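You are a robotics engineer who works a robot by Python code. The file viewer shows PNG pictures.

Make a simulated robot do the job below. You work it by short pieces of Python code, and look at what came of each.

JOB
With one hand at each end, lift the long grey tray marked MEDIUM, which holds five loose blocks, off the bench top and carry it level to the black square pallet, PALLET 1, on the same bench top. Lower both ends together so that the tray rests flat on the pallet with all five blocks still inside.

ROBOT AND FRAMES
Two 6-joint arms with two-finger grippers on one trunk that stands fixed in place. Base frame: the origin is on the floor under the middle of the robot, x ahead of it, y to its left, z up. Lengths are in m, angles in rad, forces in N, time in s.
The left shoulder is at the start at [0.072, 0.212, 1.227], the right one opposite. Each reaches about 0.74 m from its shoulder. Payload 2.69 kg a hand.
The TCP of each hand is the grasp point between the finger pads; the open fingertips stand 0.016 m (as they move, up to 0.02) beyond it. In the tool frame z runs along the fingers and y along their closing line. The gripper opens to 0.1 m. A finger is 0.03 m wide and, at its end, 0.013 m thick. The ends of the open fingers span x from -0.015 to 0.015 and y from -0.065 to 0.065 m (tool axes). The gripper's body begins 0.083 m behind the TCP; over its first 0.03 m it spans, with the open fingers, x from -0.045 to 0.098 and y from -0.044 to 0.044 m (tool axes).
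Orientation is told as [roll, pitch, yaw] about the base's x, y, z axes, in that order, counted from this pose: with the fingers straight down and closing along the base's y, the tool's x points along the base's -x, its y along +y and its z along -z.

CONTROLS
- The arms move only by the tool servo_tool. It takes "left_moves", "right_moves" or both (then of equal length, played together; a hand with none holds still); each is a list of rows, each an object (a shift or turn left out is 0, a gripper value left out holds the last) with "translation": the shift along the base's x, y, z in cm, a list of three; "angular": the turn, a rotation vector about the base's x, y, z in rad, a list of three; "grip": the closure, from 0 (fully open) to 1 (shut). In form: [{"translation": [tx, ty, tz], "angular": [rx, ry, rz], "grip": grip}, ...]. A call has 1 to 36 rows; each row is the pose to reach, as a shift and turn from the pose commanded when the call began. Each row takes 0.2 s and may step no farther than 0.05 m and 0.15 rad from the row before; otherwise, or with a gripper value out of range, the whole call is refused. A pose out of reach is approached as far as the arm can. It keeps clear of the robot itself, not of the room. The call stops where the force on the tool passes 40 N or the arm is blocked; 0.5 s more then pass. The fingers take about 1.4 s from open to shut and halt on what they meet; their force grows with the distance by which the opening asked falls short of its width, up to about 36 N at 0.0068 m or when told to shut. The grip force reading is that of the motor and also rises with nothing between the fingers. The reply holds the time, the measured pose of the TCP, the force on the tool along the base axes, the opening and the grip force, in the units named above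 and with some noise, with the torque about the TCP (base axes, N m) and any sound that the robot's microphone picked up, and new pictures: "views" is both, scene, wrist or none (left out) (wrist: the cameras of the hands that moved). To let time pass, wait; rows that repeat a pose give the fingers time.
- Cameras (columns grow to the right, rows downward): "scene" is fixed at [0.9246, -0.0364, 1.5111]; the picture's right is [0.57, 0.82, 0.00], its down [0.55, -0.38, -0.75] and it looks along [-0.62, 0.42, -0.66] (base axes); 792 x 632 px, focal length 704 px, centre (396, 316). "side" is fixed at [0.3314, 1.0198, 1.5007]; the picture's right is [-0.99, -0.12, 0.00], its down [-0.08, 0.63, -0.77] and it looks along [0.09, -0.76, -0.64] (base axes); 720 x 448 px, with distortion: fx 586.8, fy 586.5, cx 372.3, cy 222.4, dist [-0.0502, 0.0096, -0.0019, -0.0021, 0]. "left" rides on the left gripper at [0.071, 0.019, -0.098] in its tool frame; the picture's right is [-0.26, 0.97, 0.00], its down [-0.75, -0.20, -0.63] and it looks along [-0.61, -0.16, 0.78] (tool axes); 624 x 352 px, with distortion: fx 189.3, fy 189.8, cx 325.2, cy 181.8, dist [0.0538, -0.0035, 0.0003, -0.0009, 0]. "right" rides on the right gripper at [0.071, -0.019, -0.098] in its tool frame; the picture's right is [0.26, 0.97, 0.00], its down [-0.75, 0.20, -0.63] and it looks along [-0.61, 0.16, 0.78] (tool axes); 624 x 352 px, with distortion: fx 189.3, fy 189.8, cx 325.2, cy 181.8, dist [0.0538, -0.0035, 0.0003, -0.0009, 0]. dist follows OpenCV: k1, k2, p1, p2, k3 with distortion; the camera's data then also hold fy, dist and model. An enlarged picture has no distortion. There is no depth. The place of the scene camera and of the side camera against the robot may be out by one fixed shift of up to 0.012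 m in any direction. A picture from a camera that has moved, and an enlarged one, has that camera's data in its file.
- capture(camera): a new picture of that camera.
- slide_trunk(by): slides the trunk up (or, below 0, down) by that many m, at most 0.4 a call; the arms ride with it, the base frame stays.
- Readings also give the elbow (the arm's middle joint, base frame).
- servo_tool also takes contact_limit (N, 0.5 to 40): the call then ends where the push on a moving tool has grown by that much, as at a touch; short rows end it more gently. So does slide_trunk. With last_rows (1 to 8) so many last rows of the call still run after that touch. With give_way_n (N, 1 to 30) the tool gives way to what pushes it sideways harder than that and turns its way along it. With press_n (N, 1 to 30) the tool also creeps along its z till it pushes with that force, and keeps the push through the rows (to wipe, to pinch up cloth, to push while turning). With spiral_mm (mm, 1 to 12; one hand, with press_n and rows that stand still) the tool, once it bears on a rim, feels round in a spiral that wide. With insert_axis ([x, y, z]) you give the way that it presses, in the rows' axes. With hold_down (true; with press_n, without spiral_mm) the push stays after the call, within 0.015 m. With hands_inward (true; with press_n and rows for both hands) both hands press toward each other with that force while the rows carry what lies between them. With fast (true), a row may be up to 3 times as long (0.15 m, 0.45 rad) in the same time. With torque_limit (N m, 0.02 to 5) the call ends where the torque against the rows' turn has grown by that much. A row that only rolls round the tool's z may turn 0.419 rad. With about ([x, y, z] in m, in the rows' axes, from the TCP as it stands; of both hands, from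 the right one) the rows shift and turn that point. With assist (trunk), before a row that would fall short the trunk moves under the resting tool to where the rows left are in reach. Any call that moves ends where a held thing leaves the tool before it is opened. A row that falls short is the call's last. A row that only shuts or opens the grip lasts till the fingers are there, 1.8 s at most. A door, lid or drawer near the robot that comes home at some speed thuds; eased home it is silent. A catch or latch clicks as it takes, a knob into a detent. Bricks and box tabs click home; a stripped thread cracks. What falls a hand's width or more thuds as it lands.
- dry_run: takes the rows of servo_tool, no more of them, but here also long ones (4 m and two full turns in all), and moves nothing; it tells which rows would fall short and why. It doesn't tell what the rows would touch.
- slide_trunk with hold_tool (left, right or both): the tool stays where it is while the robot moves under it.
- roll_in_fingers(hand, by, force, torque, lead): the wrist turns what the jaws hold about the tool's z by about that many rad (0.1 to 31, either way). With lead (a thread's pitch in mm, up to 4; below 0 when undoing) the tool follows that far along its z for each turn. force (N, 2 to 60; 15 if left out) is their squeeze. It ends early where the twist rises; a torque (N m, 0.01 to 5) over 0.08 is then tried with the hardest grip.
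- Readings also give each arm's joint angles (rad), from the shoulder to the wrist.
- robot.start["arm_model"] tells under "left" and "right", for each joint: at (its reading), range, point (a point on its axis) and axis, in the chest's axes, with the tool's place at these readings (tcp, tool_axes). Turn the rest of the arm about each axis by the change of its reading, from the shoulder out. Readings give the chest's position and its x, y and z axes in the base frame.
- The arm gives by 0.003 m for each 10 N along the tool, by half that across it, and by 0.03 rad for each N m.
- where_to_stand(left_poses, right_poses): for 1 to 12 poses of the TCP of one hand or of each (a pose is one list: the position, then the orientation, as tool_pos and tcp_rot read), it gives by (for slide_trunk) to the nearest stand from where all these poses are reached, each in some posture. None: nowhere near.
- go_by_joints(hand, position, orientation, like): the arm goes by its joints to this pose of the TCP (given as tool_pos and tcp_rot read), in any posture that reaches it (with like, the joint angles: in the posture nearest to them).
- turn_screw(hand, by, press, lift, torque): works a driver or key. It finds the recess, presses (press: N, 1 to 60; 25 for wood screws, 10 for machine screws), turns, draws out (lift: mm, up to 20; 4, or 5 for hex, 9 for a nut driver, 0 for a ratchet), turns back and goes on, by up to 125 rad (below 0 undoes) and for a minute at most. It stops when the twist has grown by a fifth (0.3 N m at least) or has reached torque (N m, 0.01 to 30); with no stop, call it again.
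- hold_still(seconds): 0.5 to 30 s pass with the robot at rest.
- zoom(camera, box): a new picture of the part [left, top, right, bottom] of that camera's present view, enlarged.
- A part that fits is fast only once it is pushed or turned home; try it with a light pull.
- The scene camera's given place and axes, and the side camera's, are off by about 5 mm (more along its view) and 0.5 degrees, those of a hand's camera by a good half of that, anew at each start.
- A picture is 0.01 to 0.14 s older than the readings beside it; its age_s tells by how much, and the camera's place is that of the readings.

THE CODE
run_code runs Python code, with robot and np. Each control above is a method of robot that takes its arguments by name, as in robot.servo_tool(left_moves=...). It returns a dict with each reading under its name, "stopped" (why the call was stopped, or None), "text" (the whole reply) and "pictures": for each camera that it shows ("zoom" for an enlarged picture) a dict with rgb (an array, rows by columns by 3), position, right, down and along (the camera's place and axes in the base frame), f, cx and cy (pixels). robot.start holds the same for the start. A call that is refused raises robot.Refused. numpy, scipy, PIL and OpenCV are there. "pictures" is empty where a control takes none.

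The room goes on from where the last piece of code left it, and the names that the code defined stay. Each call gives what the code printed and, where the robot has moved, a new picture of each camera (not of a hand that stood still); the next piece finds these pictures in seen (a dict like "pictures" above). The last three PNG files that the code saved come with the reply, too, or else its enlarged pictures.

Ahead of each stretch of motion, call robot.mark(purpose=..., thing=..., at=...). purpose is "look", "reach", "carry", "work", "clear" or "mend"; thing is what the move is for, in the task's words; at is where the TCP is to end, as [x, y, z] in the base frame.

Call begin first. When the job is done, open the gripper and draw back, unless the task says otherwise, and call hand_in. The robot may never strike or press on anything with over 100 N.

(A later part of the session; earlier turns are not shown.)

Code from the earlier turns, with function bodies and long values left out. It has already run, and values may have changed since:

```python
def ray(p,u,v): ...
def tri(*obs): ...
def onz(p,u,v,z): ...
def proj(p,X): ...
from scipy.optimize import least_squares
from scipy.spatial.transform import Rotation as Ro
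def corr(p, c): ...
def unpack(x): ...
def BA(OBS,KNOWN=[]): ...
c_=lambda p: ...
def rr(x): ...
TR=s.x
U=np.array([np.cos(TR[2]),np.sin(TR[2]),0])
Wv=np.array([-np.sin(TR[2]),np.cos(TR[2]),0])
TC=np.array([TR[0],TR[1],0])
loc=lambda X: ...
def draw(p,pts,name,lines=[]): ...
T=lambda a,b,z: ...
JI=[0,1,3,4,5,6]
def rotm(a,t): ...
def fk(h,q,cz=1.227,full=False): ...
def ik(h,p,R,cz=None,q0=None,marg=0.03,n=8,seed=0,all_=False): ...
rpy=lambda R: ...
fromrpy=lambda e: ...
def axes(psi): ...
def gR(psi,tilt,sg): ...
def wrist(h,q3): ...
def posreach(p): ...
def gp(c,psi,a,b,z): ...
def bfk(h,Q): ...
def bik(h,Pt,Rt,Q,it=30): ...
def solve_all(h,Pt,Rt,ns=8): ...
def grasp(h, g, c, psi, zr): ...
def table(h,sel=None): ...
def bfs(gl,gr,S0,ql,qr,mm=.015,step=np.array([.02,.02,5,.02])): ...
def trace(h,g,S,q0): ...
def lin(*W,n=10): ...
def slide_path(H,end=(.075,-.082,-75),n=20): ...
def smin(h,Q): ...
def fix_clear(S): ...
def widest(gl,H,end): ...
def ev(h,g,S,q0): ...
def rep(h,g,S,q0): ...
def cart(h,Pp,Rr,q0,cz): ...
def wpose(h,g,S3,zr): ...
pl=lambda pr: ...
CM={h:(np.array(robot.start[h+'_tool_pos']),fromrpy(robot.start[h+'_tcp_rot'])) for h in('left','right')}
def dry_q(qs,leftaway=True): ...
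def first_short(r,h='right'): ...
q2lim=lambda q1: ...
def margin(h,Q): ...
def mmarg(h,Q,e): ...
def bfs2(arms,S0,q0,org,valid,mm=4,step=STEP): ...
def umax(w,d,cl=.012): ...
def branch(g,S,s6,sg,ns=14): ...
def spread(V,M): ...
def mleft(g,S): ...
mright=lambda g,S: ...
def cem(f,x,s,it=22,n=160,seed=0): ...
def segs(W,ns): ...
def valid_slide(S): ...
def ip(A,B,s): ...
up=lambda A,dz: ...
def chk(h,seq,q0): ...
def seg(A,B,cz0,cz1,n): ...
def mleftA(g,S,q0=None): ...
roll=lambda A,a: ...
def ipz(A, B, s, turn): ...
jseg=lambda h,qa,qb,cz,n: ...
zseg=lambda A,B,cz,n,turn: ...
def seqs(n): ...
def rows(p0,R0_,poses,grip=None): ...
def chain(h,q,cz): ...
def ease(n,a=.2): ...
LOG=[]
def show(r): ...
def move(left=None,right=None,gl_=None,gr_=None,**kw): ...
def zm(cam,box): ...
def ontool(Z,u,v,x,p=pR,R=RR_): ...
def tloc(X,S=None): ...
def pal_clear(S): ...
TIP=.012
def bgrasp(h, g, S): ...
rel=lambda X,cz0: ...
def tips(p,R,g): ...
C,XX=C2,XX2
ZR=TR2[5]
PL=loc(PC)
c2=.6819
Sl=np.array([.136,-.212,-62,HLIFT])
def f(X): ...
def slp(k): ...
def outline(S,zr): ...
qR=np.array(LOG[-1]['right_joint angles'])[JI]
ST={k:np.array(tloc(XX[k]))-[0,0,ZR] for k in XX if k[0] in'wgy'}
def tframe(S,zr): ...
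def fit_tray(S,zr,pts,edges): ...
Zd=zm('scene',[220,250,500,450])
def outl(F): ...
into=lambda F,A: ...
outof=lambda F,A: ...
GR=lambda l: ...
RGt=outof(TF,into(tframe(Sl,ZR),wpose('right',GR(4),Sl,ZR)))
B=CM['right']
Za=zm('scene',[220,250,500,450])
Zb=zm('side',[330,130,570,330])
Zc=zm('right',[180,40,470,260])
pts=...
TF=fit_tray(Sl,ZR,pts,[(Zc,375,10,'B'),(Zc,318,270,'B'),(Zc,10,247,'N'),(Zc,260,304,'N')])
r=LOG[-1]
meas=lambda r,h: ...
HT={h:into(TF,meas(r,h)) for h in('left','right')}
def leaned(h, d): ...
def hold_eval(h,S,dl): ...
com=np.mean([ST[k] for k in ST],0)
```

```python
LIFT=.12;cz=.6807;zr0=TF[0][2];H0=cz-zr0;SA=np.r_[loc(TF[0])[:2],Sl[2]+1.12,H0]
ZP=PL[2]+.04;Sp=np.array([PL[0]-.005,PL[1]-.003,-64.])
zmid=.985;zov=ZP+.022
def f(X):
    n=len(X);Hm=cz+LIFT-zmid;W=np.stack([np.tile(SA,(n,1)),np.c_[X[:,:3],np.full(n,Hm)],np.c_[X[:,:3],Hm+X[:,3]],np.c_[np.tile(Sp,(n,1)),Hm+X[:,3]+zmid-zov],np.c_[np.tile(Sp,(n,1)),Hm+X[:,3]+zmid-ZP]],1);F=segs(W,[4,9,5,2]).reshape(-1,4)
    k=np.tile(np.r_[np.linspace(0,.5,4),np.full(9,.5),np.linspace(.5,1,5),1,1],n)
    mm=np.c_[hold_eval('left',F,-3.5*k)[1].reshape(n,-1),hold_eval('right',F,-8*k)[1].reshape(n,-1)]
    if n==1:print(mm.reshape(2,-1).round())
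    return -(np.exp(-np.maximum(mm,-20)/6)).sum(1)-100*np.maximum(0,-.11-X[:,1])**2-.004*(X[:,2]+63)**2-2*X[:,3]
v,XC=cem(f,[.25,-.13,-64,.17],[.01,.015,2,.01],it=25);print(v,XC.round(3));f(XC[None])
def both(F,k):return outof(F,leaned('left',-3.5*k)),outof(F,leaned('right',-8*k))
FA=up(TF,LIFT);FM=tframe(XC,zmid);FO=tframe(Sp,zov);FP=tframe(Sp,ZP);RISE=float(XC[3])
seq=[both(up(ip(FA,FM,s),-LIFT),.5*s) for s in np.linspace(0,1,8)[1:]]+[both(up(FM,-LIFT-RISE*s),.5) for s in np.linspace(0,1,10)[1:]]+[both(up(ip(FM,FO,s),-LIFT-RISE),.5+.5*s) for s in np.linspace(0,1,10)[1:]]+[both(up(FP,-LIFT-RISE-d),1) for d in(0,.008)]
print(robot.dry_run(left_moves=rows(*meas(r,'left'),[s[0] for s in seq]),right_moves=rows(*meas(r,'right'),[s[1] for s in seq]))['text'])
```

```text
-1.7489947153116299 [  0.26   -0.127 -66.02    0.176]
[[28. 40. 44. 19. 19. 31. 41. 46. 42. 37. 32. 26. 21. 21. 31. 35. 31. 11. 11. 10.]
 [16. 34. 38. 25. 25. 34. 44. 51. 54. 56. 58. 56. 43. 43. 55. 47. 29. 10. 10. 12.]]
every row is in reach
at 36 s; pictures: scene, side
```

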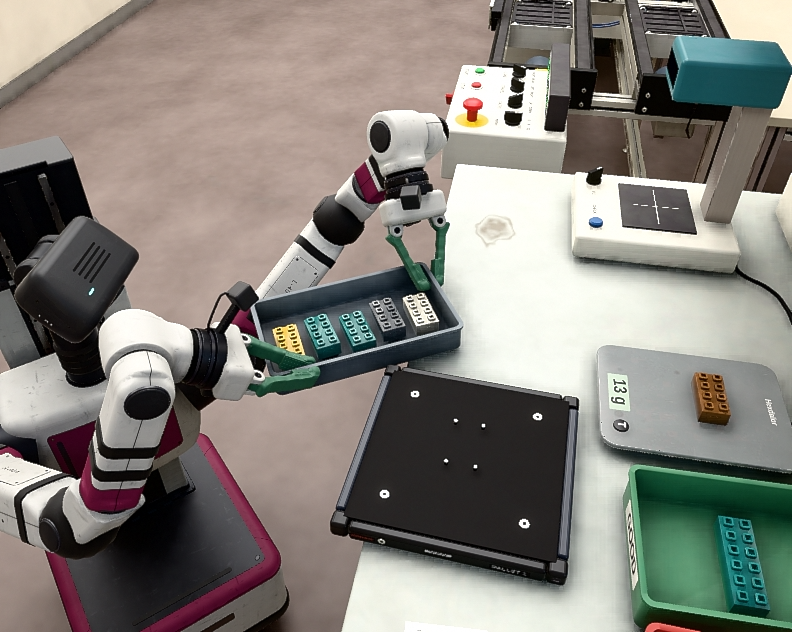

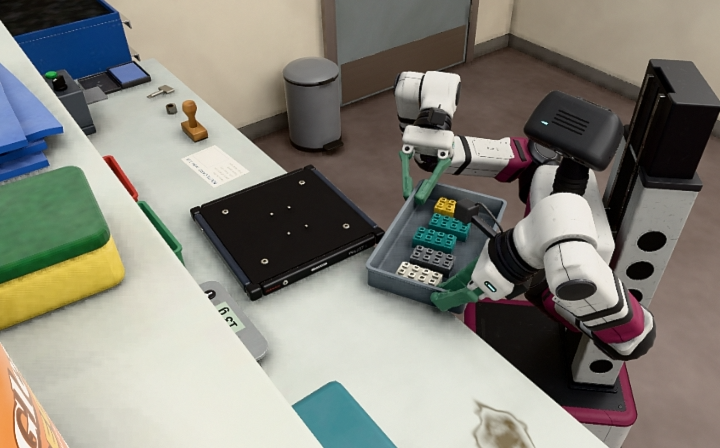

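```python
robot.mark(purpose='carry',thing='the grey MEDIUM tray with five blocks, to PALLET 1',at=list(map(float,both(FP,1)[1][0])))
for h in CM:CM[h]=up(meas(r,h),LIFT)
r=robot.slide_trunk(by=LIFT);show(r)
Za=zm('scene',[190,180,490,400]);Zb=zm('side',[330,70,570,280])
draw(Za,[],'a.png',outl(FA));draw(Zb,[],'b.png',outl(FA))
```

```text
t 38.0 stopped None chest [0.0002, 0.0009, 0.8015]
left loc [ 0.0384 -0.1238  1.0075] err mm [-0.2  0.  -3.9] rot [-0.002  0.008  0.001] F [2.2, -1.3, 1.0] M [-0.09, -0.07, 0.04] gap 0.0028 32.9 q [0.658, 2.196, 0.0, 1.054, -0.922, 1.854, -0.469]
right loc [ 0.2485 -0.2482  1.0061] err mm [ 1.1  0.2 -2.1] rot [-0.01   0.005 -0.002] F [-1.3, 1.4, -2.1] M [-0.32, -0.07, 0.04] gap 0.0031 32.7 q [1.904, -0.03, 0.0, 1.129, -2.053, 1.676, 0.033]
at 38 s; pictures: scene, right, left, side, a.png, b.png
```

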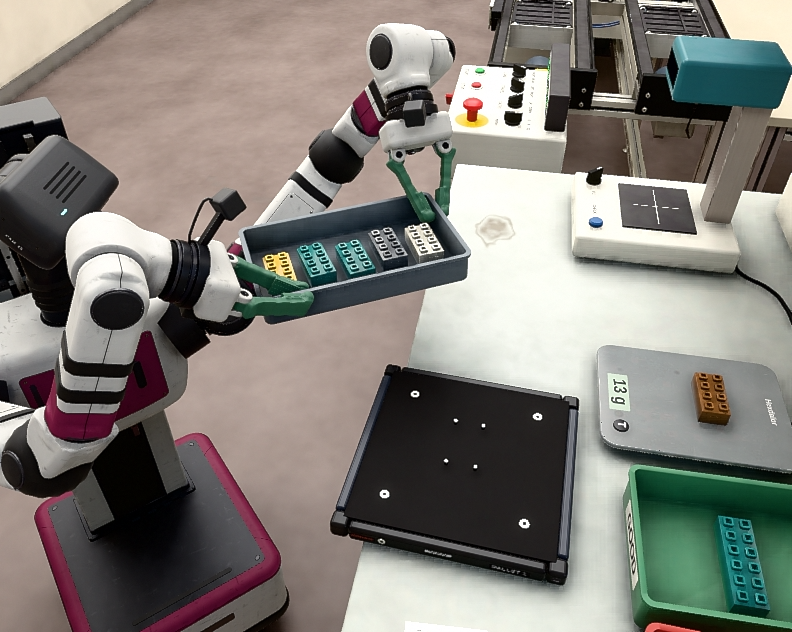

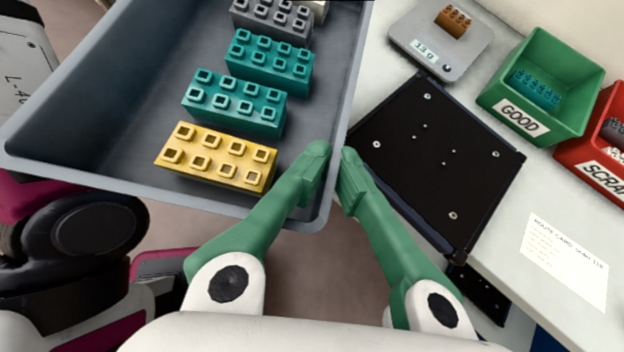

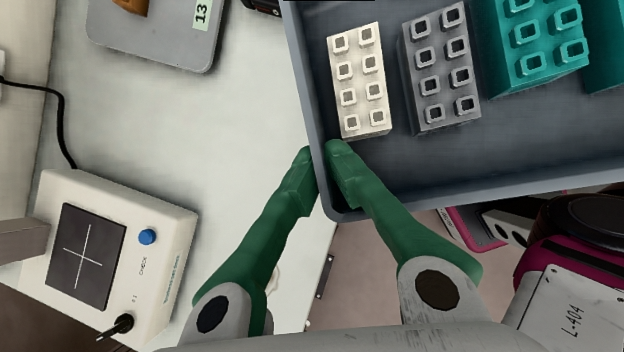

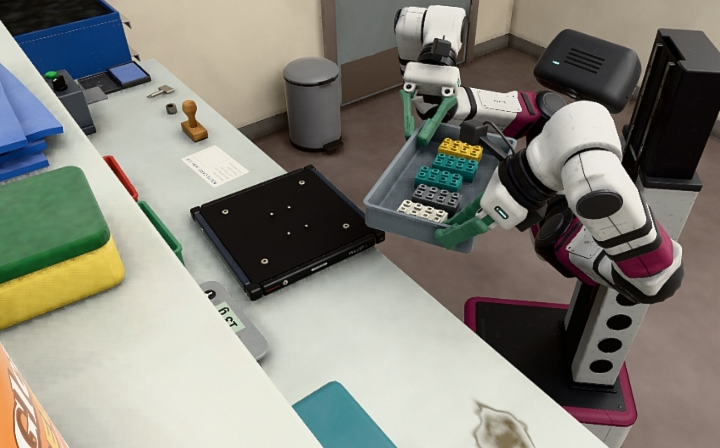

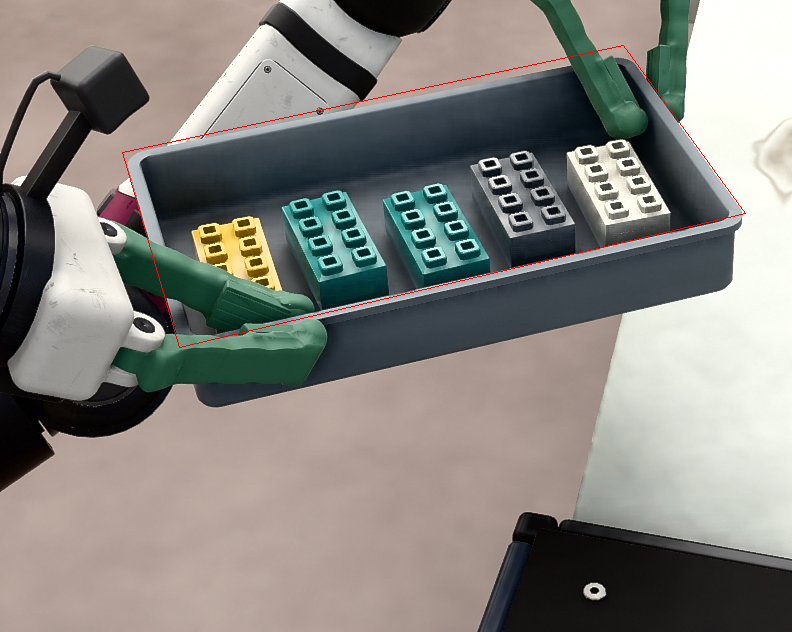

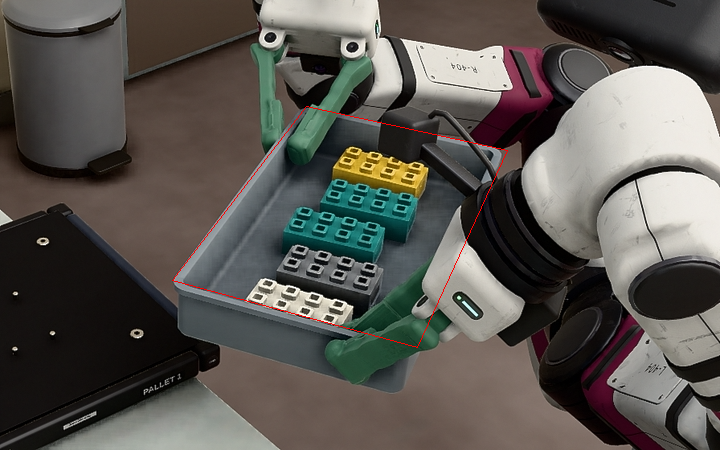

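```python
def carry(Fa,Fb,k0,k1,ss,path=None,**kw):
    r=LOG[-1];out=[];A0=both(Fa,k0)
    for h in CM:CM[h]=meas(r,h)
    d=[(CM[h][0]-A[0],Ro.from_matrix(CM[h][1]@A[1].T).as_rotvec()) for h,A in zip(('left','right'),A0)]
    for s in ss:
        P_=both(ip(Fa,Fb,s) if path is None else path(s),k0+(k1-k0)*s)
        out.append([(p+e*(1-s),Ro.from_rotvec(v*(1-s)).as_matrix()@R) for (p,R),(e,v) in zip(P_,d)])
    return move([o[0] for o in out],[o[1] for o in out],**kw)
r=carry(FA,FM,0,.5,ease(12,.25))
```

```text
t 40.8 stopped None chest [0.0002, 0.0006, 0.8015]
left loc [ 0.1668 -0.0292  0.9756] err mm [2.7 1.2 0.2] rot [0.002 0.004 0.004] F [-0.1, 1.7, -1.3] M [0.08, 0.07, -0.07] gap 0.0028 32.8 q [-0.284, 2.505, 0.0, 0.846, -0.171, 1.429, -0.817]
right loc [ 0.3626 -0.1759  0.9808] err mm [ 0.1 -0.5  1.3] rot [ 0.013 -0.001 -0.003] F [0.0, -1.4, -1.7] M [-0.04, -0.1, 0.07] gap 0.0031 32.5 q [1.871, 0.065, 0.0, 0.761, -2.131, 1.531, -0.286]
["left joints allow a turn about the tool's z of: [2.094, -3.84]", "right joints allow a turn about the tool's z of: [3.142, -2.618]"]
at 41 s; pictures: scene, right, left, side
```

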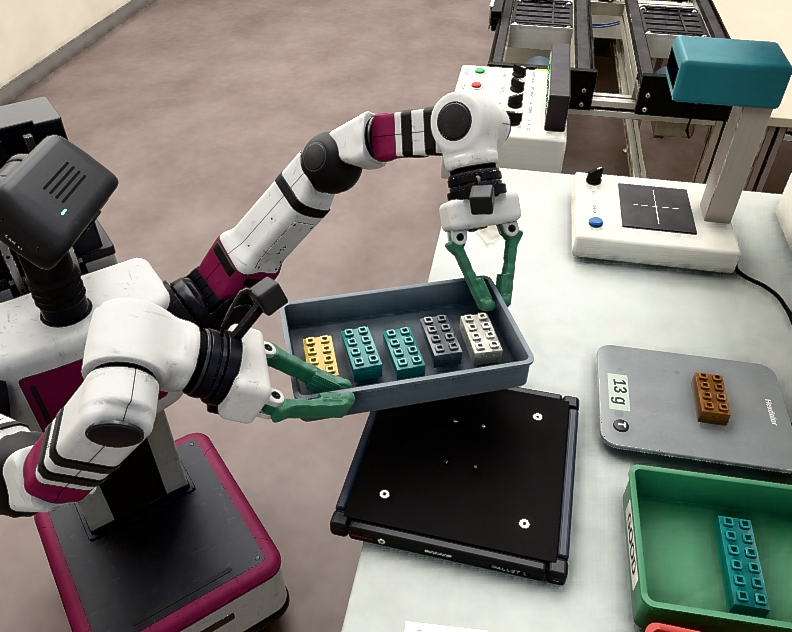

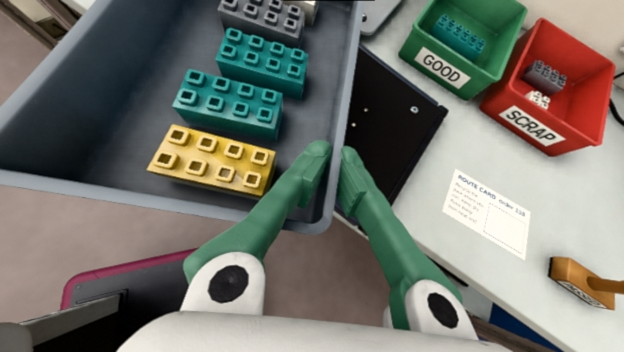

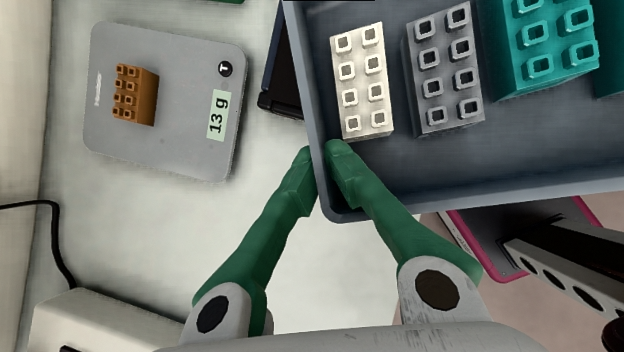

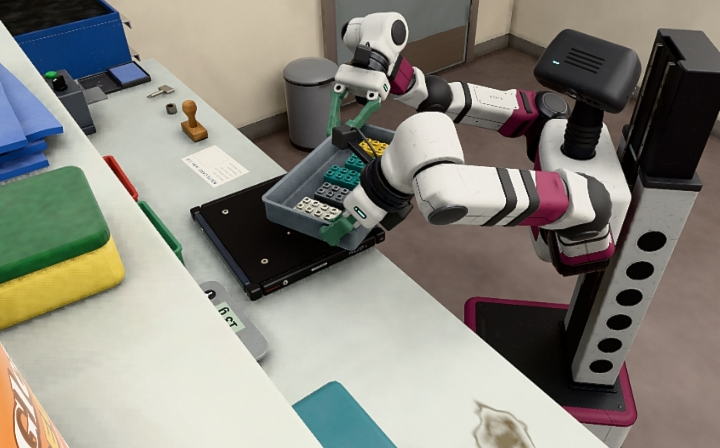

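```python
r=robot.slide_trunk(by=RISE,hold_tool='both');show(r)
Za=zm('scene',[260,250,560,440]);Zb=zm('side',[230,100,450,270]);Zc=zm('right',[100,0,420,240]);Zl=zm('left',[270,0,624,230])
draw(Za,[],'a.png',outl(FM));draw(Zb,[],'b.png',outl(FM));draw(Zc,[],'c.png',outl(FM))
```

```text
t 41.2 stopped None chest [0.0001, 0.0007, 0.8015]
left loc [ 0.1664 -0.0293  0.9756] err mm [2.4 1.4 0.2] rot [0.002 0.004 0.004] F [-1.4, 2.3, -0.3] M [0.08, 0.09, -0.02] gap 0.0028 32.7 q [-0.283, 2.505, 0.0, 0.846, -0.173, 1.429, -0.817]
right loc [ 0.3623 -0.176   0.9808] err mm [-0.2 -0.3  1.3] rot [ 0.013 -0.001 -0.003] F [0.7, -1.8, 0.0] M [0.0, -0.13, 0.08] gap 0.0031 32.3 q [1.869, 0.065, 0.0, 0.764, -2.133, 1.531, -0.284]
['left hand out of reach, approached as far as the arm can: row 1']
at 41 s; pictures: scene, side, a.png, b.png, c.png
```

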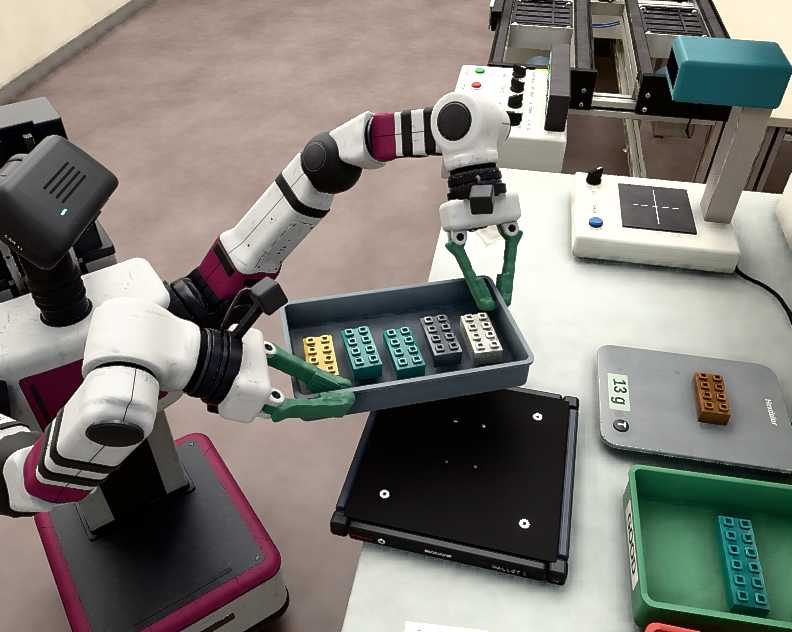

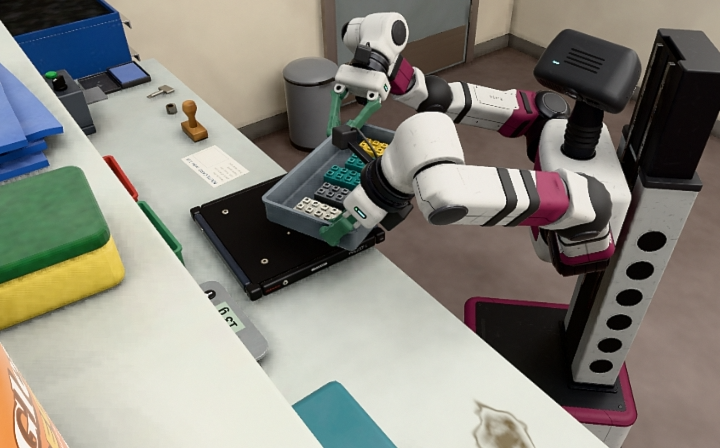

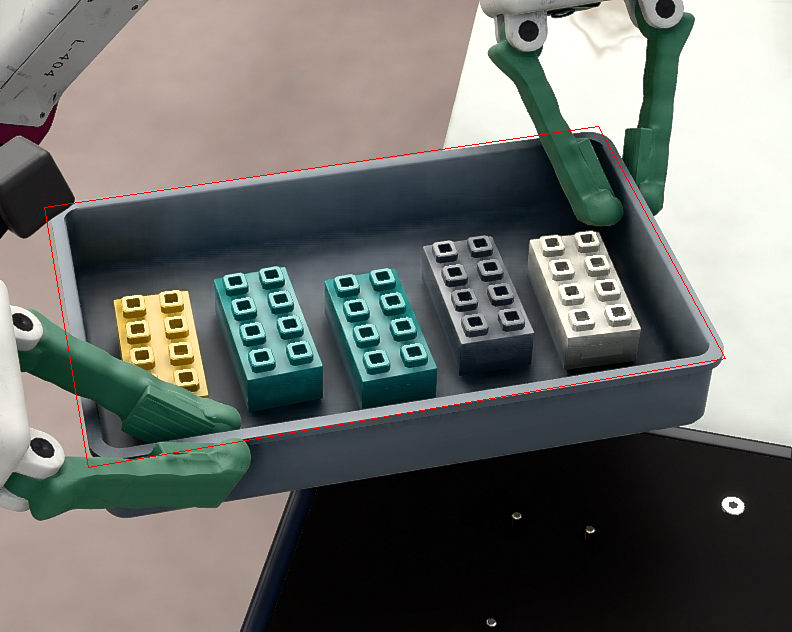

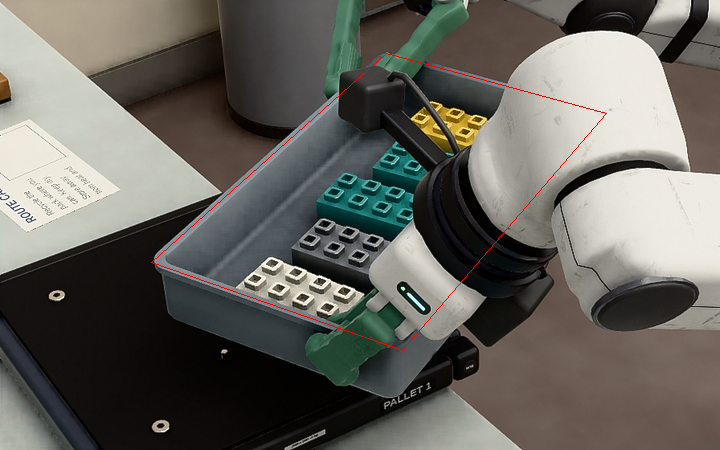

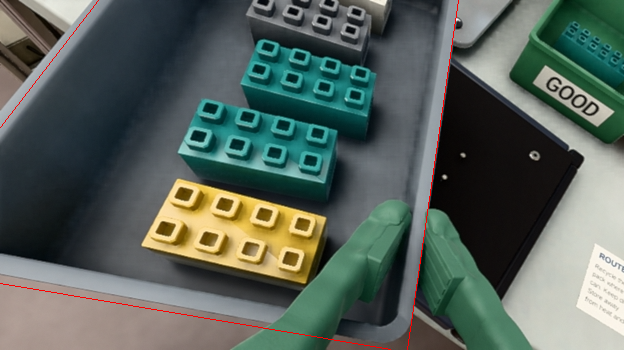

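```python
print(r['text'])
for d in(1,3,6,10,14,17.6):
    mv=[{'translation':[0,0,-d]}];print(d,robot.dry_run(left_moves=mv,right_moves=mv)['text'])
for st in(.2,.5):
    mv=[{'translation':[0,0,-st*(i+1)]} for i in range(36)];print(st,robot.dry_run(left_moves=mv,right_moves=mv)['text'])
qL=np.array(r['left_joint angles'])[JI];A=meas(r,'left')
print(chk('left',seg(A,A,.8015,.8015+.18,12),qL).round(3))
```

```text
time: 41.2
left_tool_pos: [0.4565, 0.4208, 0.9756]
left_tcp_rot: [-0.031, 0.654, 2.779]
left_ft_force: [-1.4, 2.3, -0.3]
left_moment: [0.08, 0.09, -0.02]
left_finger_gap: 0.0028
left_gripper_force: 32.7
left_joint angles: [-0.283, 2.505, 0.0, 0.846, -0.173, 1.429, -0.817]
left_elbow: [0.1392, 0.3874, 1.0179]
left hand out of reach, approached as far as the arm can: row 1
right_tool_pos: [0.4922, 0.1787, 0.9808]
right_tcp_rot: [-0.028, 0.996, -1.951]
right_ft_force: [0.7, -1.8, 0.0]
right_moment: [0.0, -0.13, 0.08]
right_finger_gap: 0.0031
right_gripper_force: 32.3
right_joint angles: [1.869, 0.065, 0.0, 0.764, -2.133, 1.531, -0.284]
right_elbow: [0.3453, -0.1079, 0.9074]
trunk travel left (down, up): [-0.36, 0.58]
chest position: [0.0001, 0.0007, 0.8015]
chest axes: [[1.0, 0.0, -0.0005], [0.0, 1.0, -0.0004], [0.0005, 0.0004, 1.0]]
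1 every row is in reach
3 every row is in reach
6 every row is in reach
10 every row is in reach
14 every row is in reach
17.6 every row is in reach
0.2 every row is in reach
0.5 every row is in reach
[[-0.238  2.466  0.945 -0.228  1.359 -0.796 25.873  0.044]
 [-0.199  2.43   1.026 -0.281  1.302 -0.773 33.428  0.047]
 [-0.168  2.393  1.098 -0.333  1.251 -0.75  39.999  0.048]
 [-0.141  2.356  1.161 -0.385  1.205 -0.726 45.554  0.048]
 [-0.12   2.319  1.217 -0.436  1.164 -0.702 45.076  0.047]
 [-0.102  2.281  1.268 -0.487  1.127 -0.678 42.008  0.045]
 [-0.087  2.242  1.314 -0.538  1.093 -0.654 38.836  0.043]
 [-0.076  2.204  1.356 -0.589  1.061 -0.63  35.605  0.04 ]
 [-0.069  2.166  1.393 -0.639  1.032 -0.607 32.343  0.037]
 [-0.065  2.129  1.427 -0.688  1.005 -0.585 29.077  0.034]
 [-0.066  2.094  1.458 -0.734  0.978 -0.565 25.851  0.03 ]
 [-0.072  2.06   1.486 -0.776  0.951 -0.549 22.746  0.027]]
at 41 s; pictures: scene, side
```

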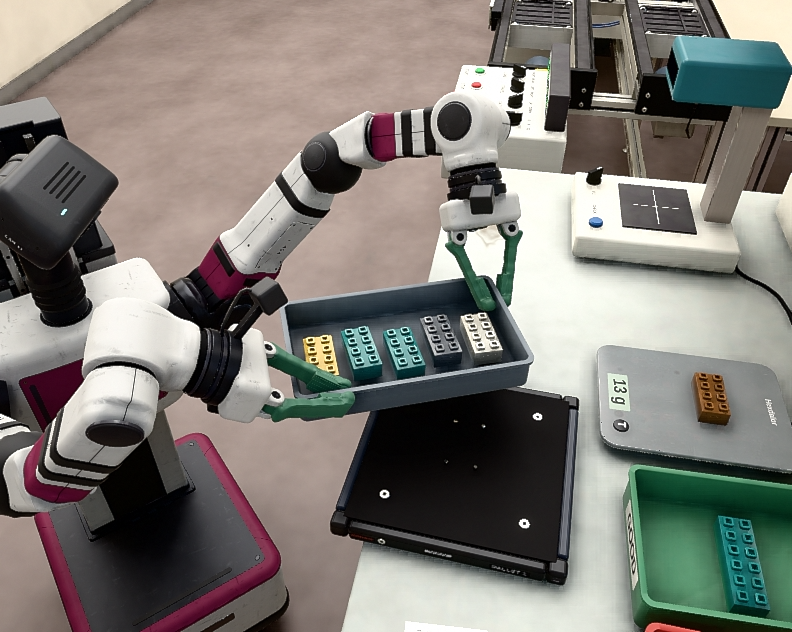

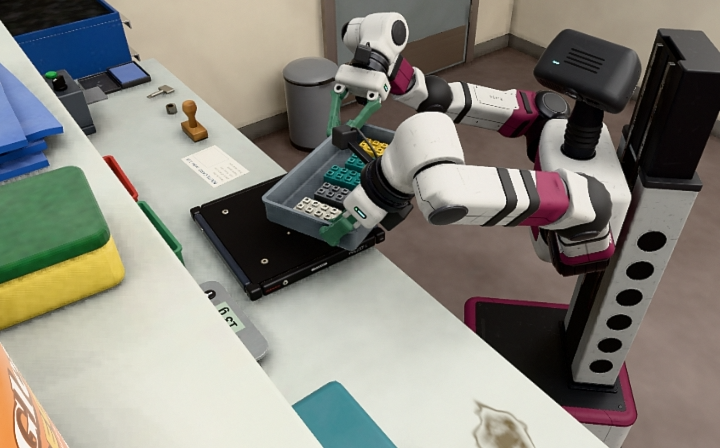

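```python
SM2=XC[:3]+[0,.004,0];FM2=tframe(SM2,.955)
r=carry(FM,FM2,.5,.5,ease(5,.3))
r=robot.slide_trunk(by=.16,hold_tool='both');show(r)
```

```text
t 42.8 stopped None chest [0.0001, 0.0007, 0.8015]
left loc [ 0.1653 -0.028   0.9454] err mm [-0.3  0.3  0. ] rot [-0.001  0.007  0.001] F [0.9, 5.3, -2.2] M [0.0, 0.21, 0.17] gap 0.0031 33.4 q [-0.204, 2.429, 0.0, 1.016, -0.274, 1.311, -0.78]
right loc [ 0.3619 -0.1728  0.9496] err mm [-1.1 -0.6  0.1] rot [ 0.005 -0.002  0.   ] F [-0.6, -4.5, 0.1] M [0.24, -0.21, 0.1] gap 0.0031 32.8 q [1.772, 0.03, 0.0, 0.873, -2.176, 1.541, -0.274]
["left joints allow a turn about the tool's z of: [2.094, -3.665]", "right joints allow a turn about the tool's z of: [3.142, -2.618]"]
t 43.2 stopped None chest [0.0001, 0.0007, 0.8015]
left loc [ 0.1652 -0.0281  0.9453] err mm [-0.4  0.3 -0.1] rot [-0.001  0.007  0.001] F [0.5, 4.0, -2.7] M [0.04, 0.23, 0.15] gap 0.0031 32.9 q [-0.204, 2.429, 0.0, 1.016, -0.274, 1.311, -0.78]
right loc [ 0.3619 -0.1728  0.9495] err mm [-1.1 -0.5  0. ] rot [ 0.005 -0.001  0.002] F [-0.5, -5.0, -0.6] M [0.18, -0.22, 0.06] gap 0.0031 33.1 q [1.772, 0.03, 0.0, 0.873, -2.176, 1.541, -0.274]
['left hand out of reach, approached as far as the arm can: row 1']
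at 43 s; pictures: scene, right, left, side
```

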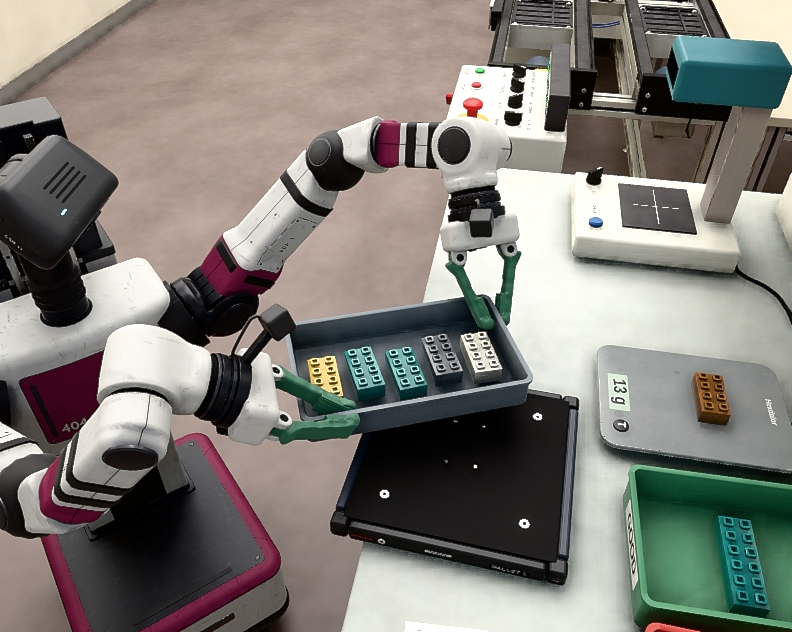

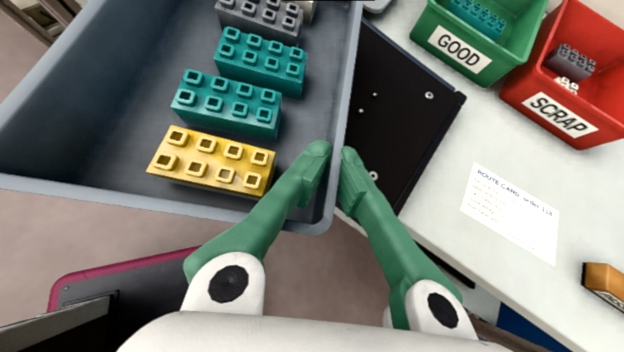

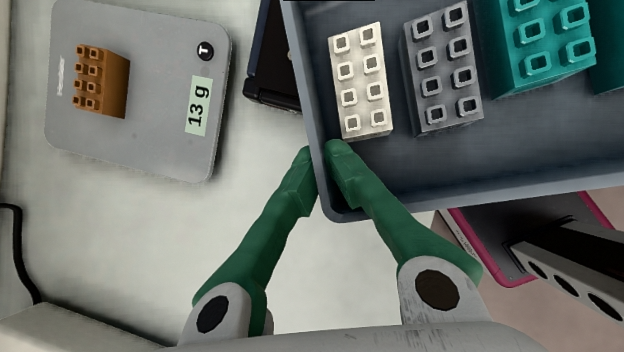

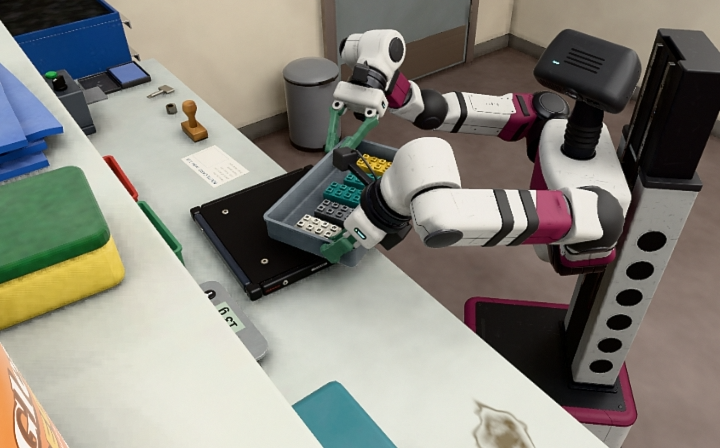

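```python
RIDE=.14;cz=.8015+RIDE;zov=ZP+.018;ztop=.955+RIDE
def pathS(s):
    e=s**1.15;return np.r_[SM2+(Sp-SM2)*e],ztop+(zov-ztop)*s
path=lambda s:tframe(*pathS(s))
sv=np.linspace(0,1,11);F=np.array([np.r_[pathS(s)[0],cz-pathS(s)[1]] for s in sv]+[np.r_[Sp,cz-ZP]]);k=np.r_[.5+.5*sv,1]
print(hold_eval('left',F,-3.5*k)[1].round(),hold_eval('right',F,-8*k)[1].round())
FO=path(1.);FP=tframe(Sp,ZP)
seq=[both(up(path(s),-RIDE),.5+.5*s) for s in np.linspace(0,1,25)[1:]]+[both(up(FP,-RIDE-d),1) for d in(-.009,0,.008)]
print(robot.dry_run(left_moves=rows(*meas(r,'left'),[s[0] for s in seq]),right_moves=rows(*meas(r,'right'),[s[1] for s in seq]))['text'])
print('left tcp',loc(both(FP,1)[0][0]),'corners',[loc(FP[0]+FP[1]@[a*.1275,b*.078,0]) for a,b in((1,1),(1,-1),(-1,-1),(-1,1))])
```

```text
[34. 37. 38. 38. 37. 35. 32. 28. 23. 17.  9. 10.] [35. 37. 37. 36. 34. 31. 27. 23. 18. 13.  7.  9.]
every row is in reach
left tcp [0.2204 0.0473 0.9181] corners [array([ 0.4434, -0.1246,  0.9277]), array([ 0.3032, -0.193 ,  0.9277]), array([0.1914, 0.0362, 0.9277]), array([0.3316, 0.1046, 0.9277])]
at 43 s; pictures: scene, side
```

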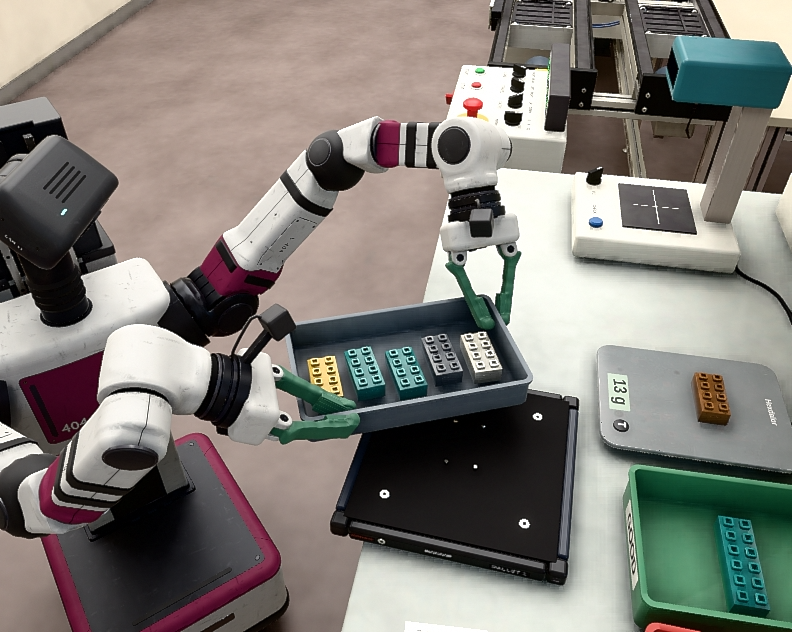

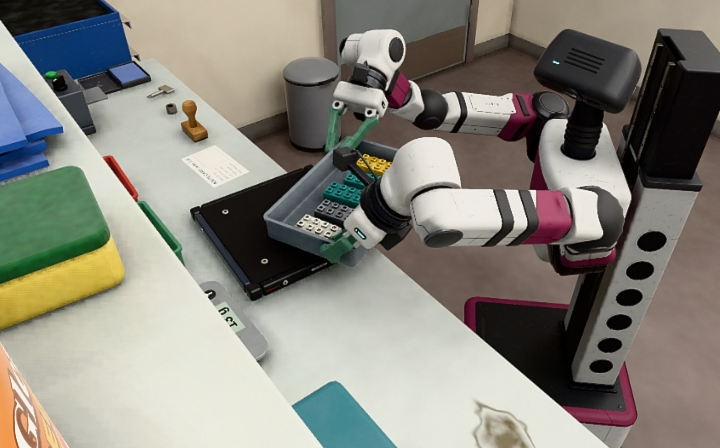

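```python
def carry(Fa,Fb,k0,k1,ss,path=None,**kw):
    r=LOG[-1];out=[];A0=both(Fa,k0);fi=(np.array(r['left_ft_force'])-np.array(r['right_ft_force']))/2*[1,1,0]
    for h,sg in(('left',1),('right',-1)):CM[h]=(meas(r,h)[0]-sg*.0002*fi,meas(r,h)[1])
    d=[(CM[h][0]-A[0],Ro.from_matrix(CM[h][1]@A[1].T).as_rotvec()) for h,A in zip(('left','right'),A0)]
    for s in ss:
        P_=both(ip(Fa,Fb,s) if path is None else path(s),k0+(k1-k0)*s)
        out.append([(p+e*(1-s),Ro.from_rotvec(v*(1-s)).as_matrix()@R) for (p,R),(e,v) in zip(P_,d)])
    return move([o[0] for o in out],[o[1] for o in out],**kw)
r=robot.slide_trunk(by=RIDE)
for h in CM:CM[h]=up(CM[h],RIDE)
show(r)
if abs(r['chest position'][2]-cz)<.005:r=carry(path(0.),FO,.5,1,ease(17,.25),path)
Za=zm('scene',[290,320,620,540]);Zb=zm('side',[180,130,420,310]);Zc=zm('right',[100,0,480,260]);Zl=zm('left',[150,0,624,280])
draw(Za,[],'a.png',outl(FO));draw(Zb,[],'b.png',outl(FO));draw(Zc,[],'c.png',outl(FO))
```

```text
t 45.5 stopped None chest [0.0018, -0.0014, 0.9416]
left loc [ 0.1665 -0.0278  1.0835] err mm [ 0.7 -0.4 -1.9] rot [-0.001  0.007 -0.001] F [0.3, 5.0, -2.1] M [-0.03, 0.21, 0.14] gap 0.0031 32.7 q [-0.204, 2.428, 0.0, 1.021, -0.276, 1.307, -0.782]
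right loc [ 0.3627 -0.1719  1.0885] err mm [ 0.1 -0.5 -1. ] rot [ 0.003  0.001 -0.001] F [0.4, -5.0, -0.4] M [0.15, -0.2, 0.08] gap 0.0031 33.2 q [1.768, 0.028, 0.0, 0.878, -2.18, 1.545, -0.272]
t 49.3 stopped None chest [0.0016, -0.0017, 0.9416]
left loc [0.2196 0.0472 0.9392] err mm [-0.6  0.4  3.1] rot [-0.002 -0.001 -0.002] F [0.8, 1.1, -0.2] M [-0.04, 0.12, 0.13] gap 0.0031 32.5 q [-0.7, 2.52, 0.0, 1.194, 0.14, 0.784, -1.075]
right loc [ 0.4204 -0.0891  0.9401] err mm [-0.2  0.7 -0. ] rot [ 0.003 -0.     0.007] F [-1.1, 0.4, -1.3] M [0.12, -0.16, 0.16] gap 0.0031 32.9 q [1.607, -0.066, 0.0, 0.452, -2.213, 1.148, -0.738]
["left joints allow a turn about the tool's z of: [1.92, -4.014]", "right joints allow a turn about the tool's z of: [3.665, -2.269]"]
at 49 s; pictures: scene, right, left, side, a.png, b.png, c.png
```

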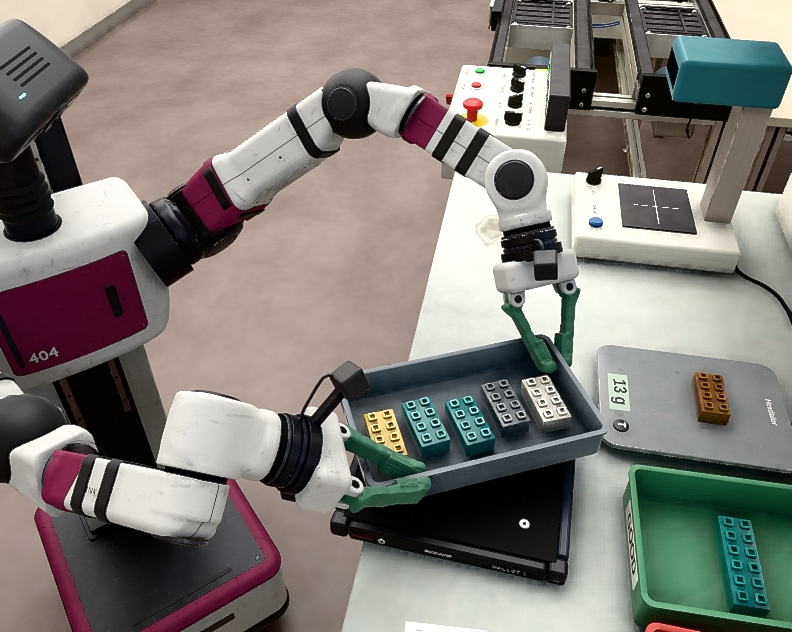

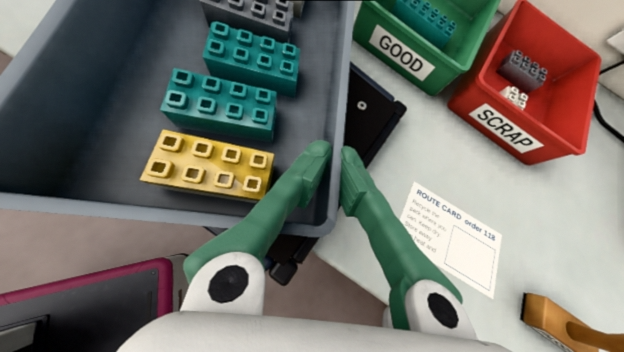

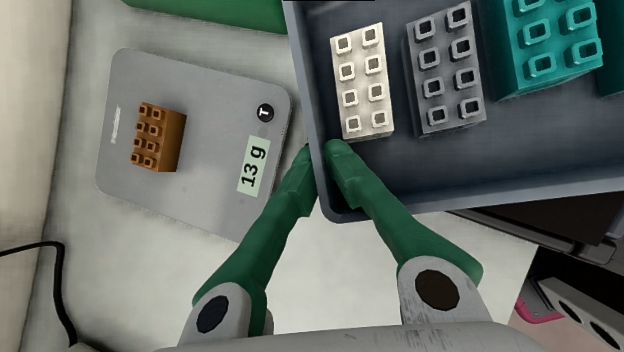

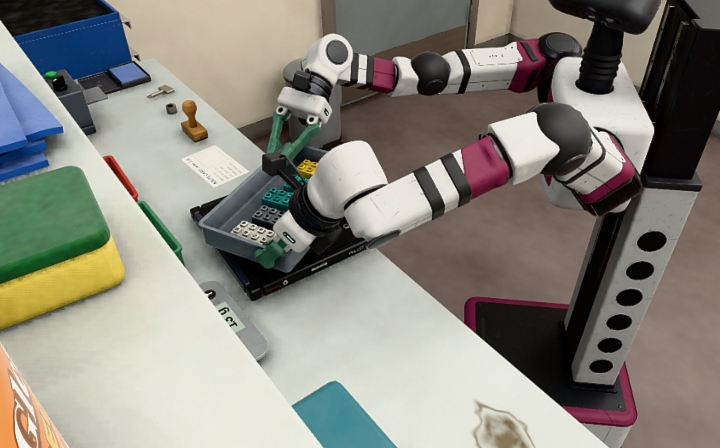

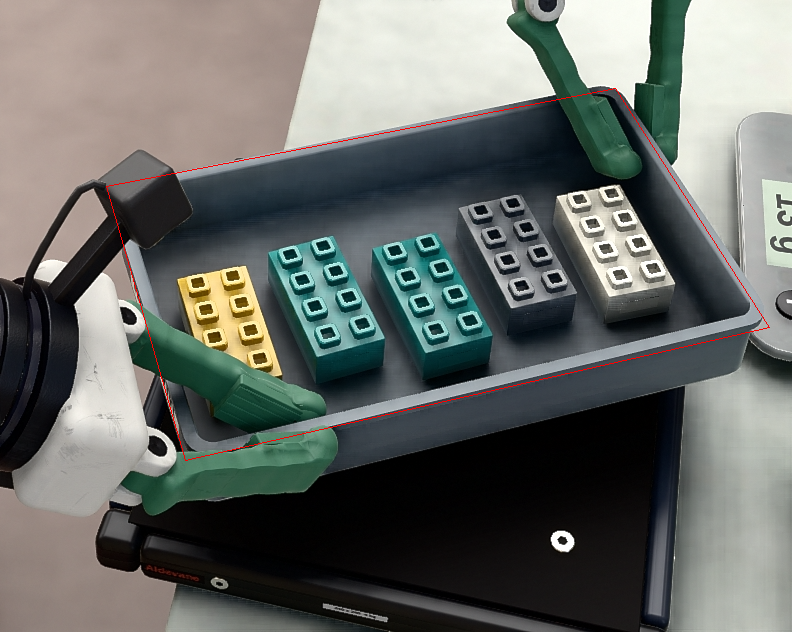

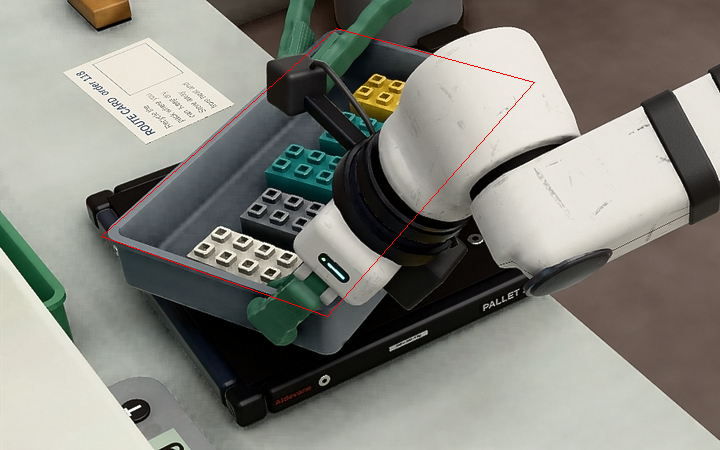

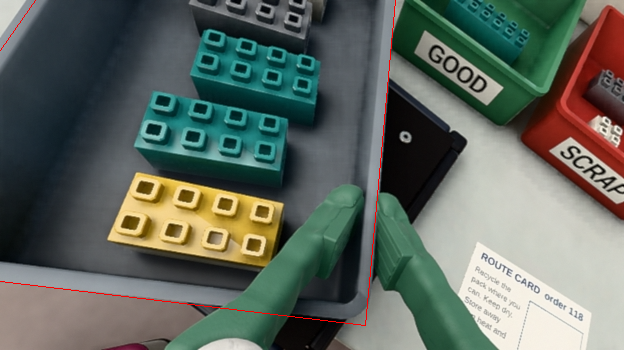

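```python
robot.mark(purpose='carry',thing='the grey MEDIUM tray, lowered onto PALLET 1',at=list(map(float,both(FP,1)[1][0])))
dz=np.cumsum([2,3,3,3,2.5,2,1.5,1.5,1.5,1.5,1.5,1.5,1.5,1.5])/1000
r=carry(FO,up(FO,-dz[-1]),1,1,dz/dz[-1],contact_limit=4)
print([ (h,round(r[h+'_tool_pos'][2]-A[0][2],4)) for h,A in zip(('left','right'),both(FP,1))])
Za=zm('scene',[290,330,620,590]);Zb=zm('side',[180,150,400,310])
draw(Za,[],'a.png',outl(FP));draw(Zb,[],'b.png',outl(FP))
```

```text
t 51.9 stopped stopped in row 11 (left hand): the force on the tool changed by as much as was asked; the commanded pose now lies on the row's line, as far along as the tool got chest [0.0013, -0.0017, 0.9415]
left loc [0.2199 0.048  0.9192] err mm [ 0.2  0.8 10.6] rot [ 0.001 -0.012 -0.001] F [0.7, 0.6, 0.4] M [-0.1, 0.01, 0.05] gap 0.0031 32.9 q [-0.726, 2.515, 0.0, 1.258, 0.185, 0.702, -1.136]
right loc [ 0.4211 -0.0893  0.9232] err mm [ 0.1  0.  10.6] rot [-0.009 -0.002 -0.003] F [-1.6, 0.0, -1.0] M [-0.17, -0.03, 0.13] gap 0.0031 32.5 q [1.541, -0.084, 0.0, 0.531, -2.262, 1.154, -0.716]
["left joints allow a turn about the tool's z of: [1.745, -4.014]", "right joints allow a turn about the tool's z of: [3.665, -2.269]", "stopped in row 11 (left hand): the force on the tool changed by as much as was asked; the commanded pose now lies on the row's line, as far along as the tool got"]
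[('left', np.float64(0.0011)), ('right', np.float64(0.0011))]
at 52 s; pictures: scene, right, left, side, a.png, b.png
```

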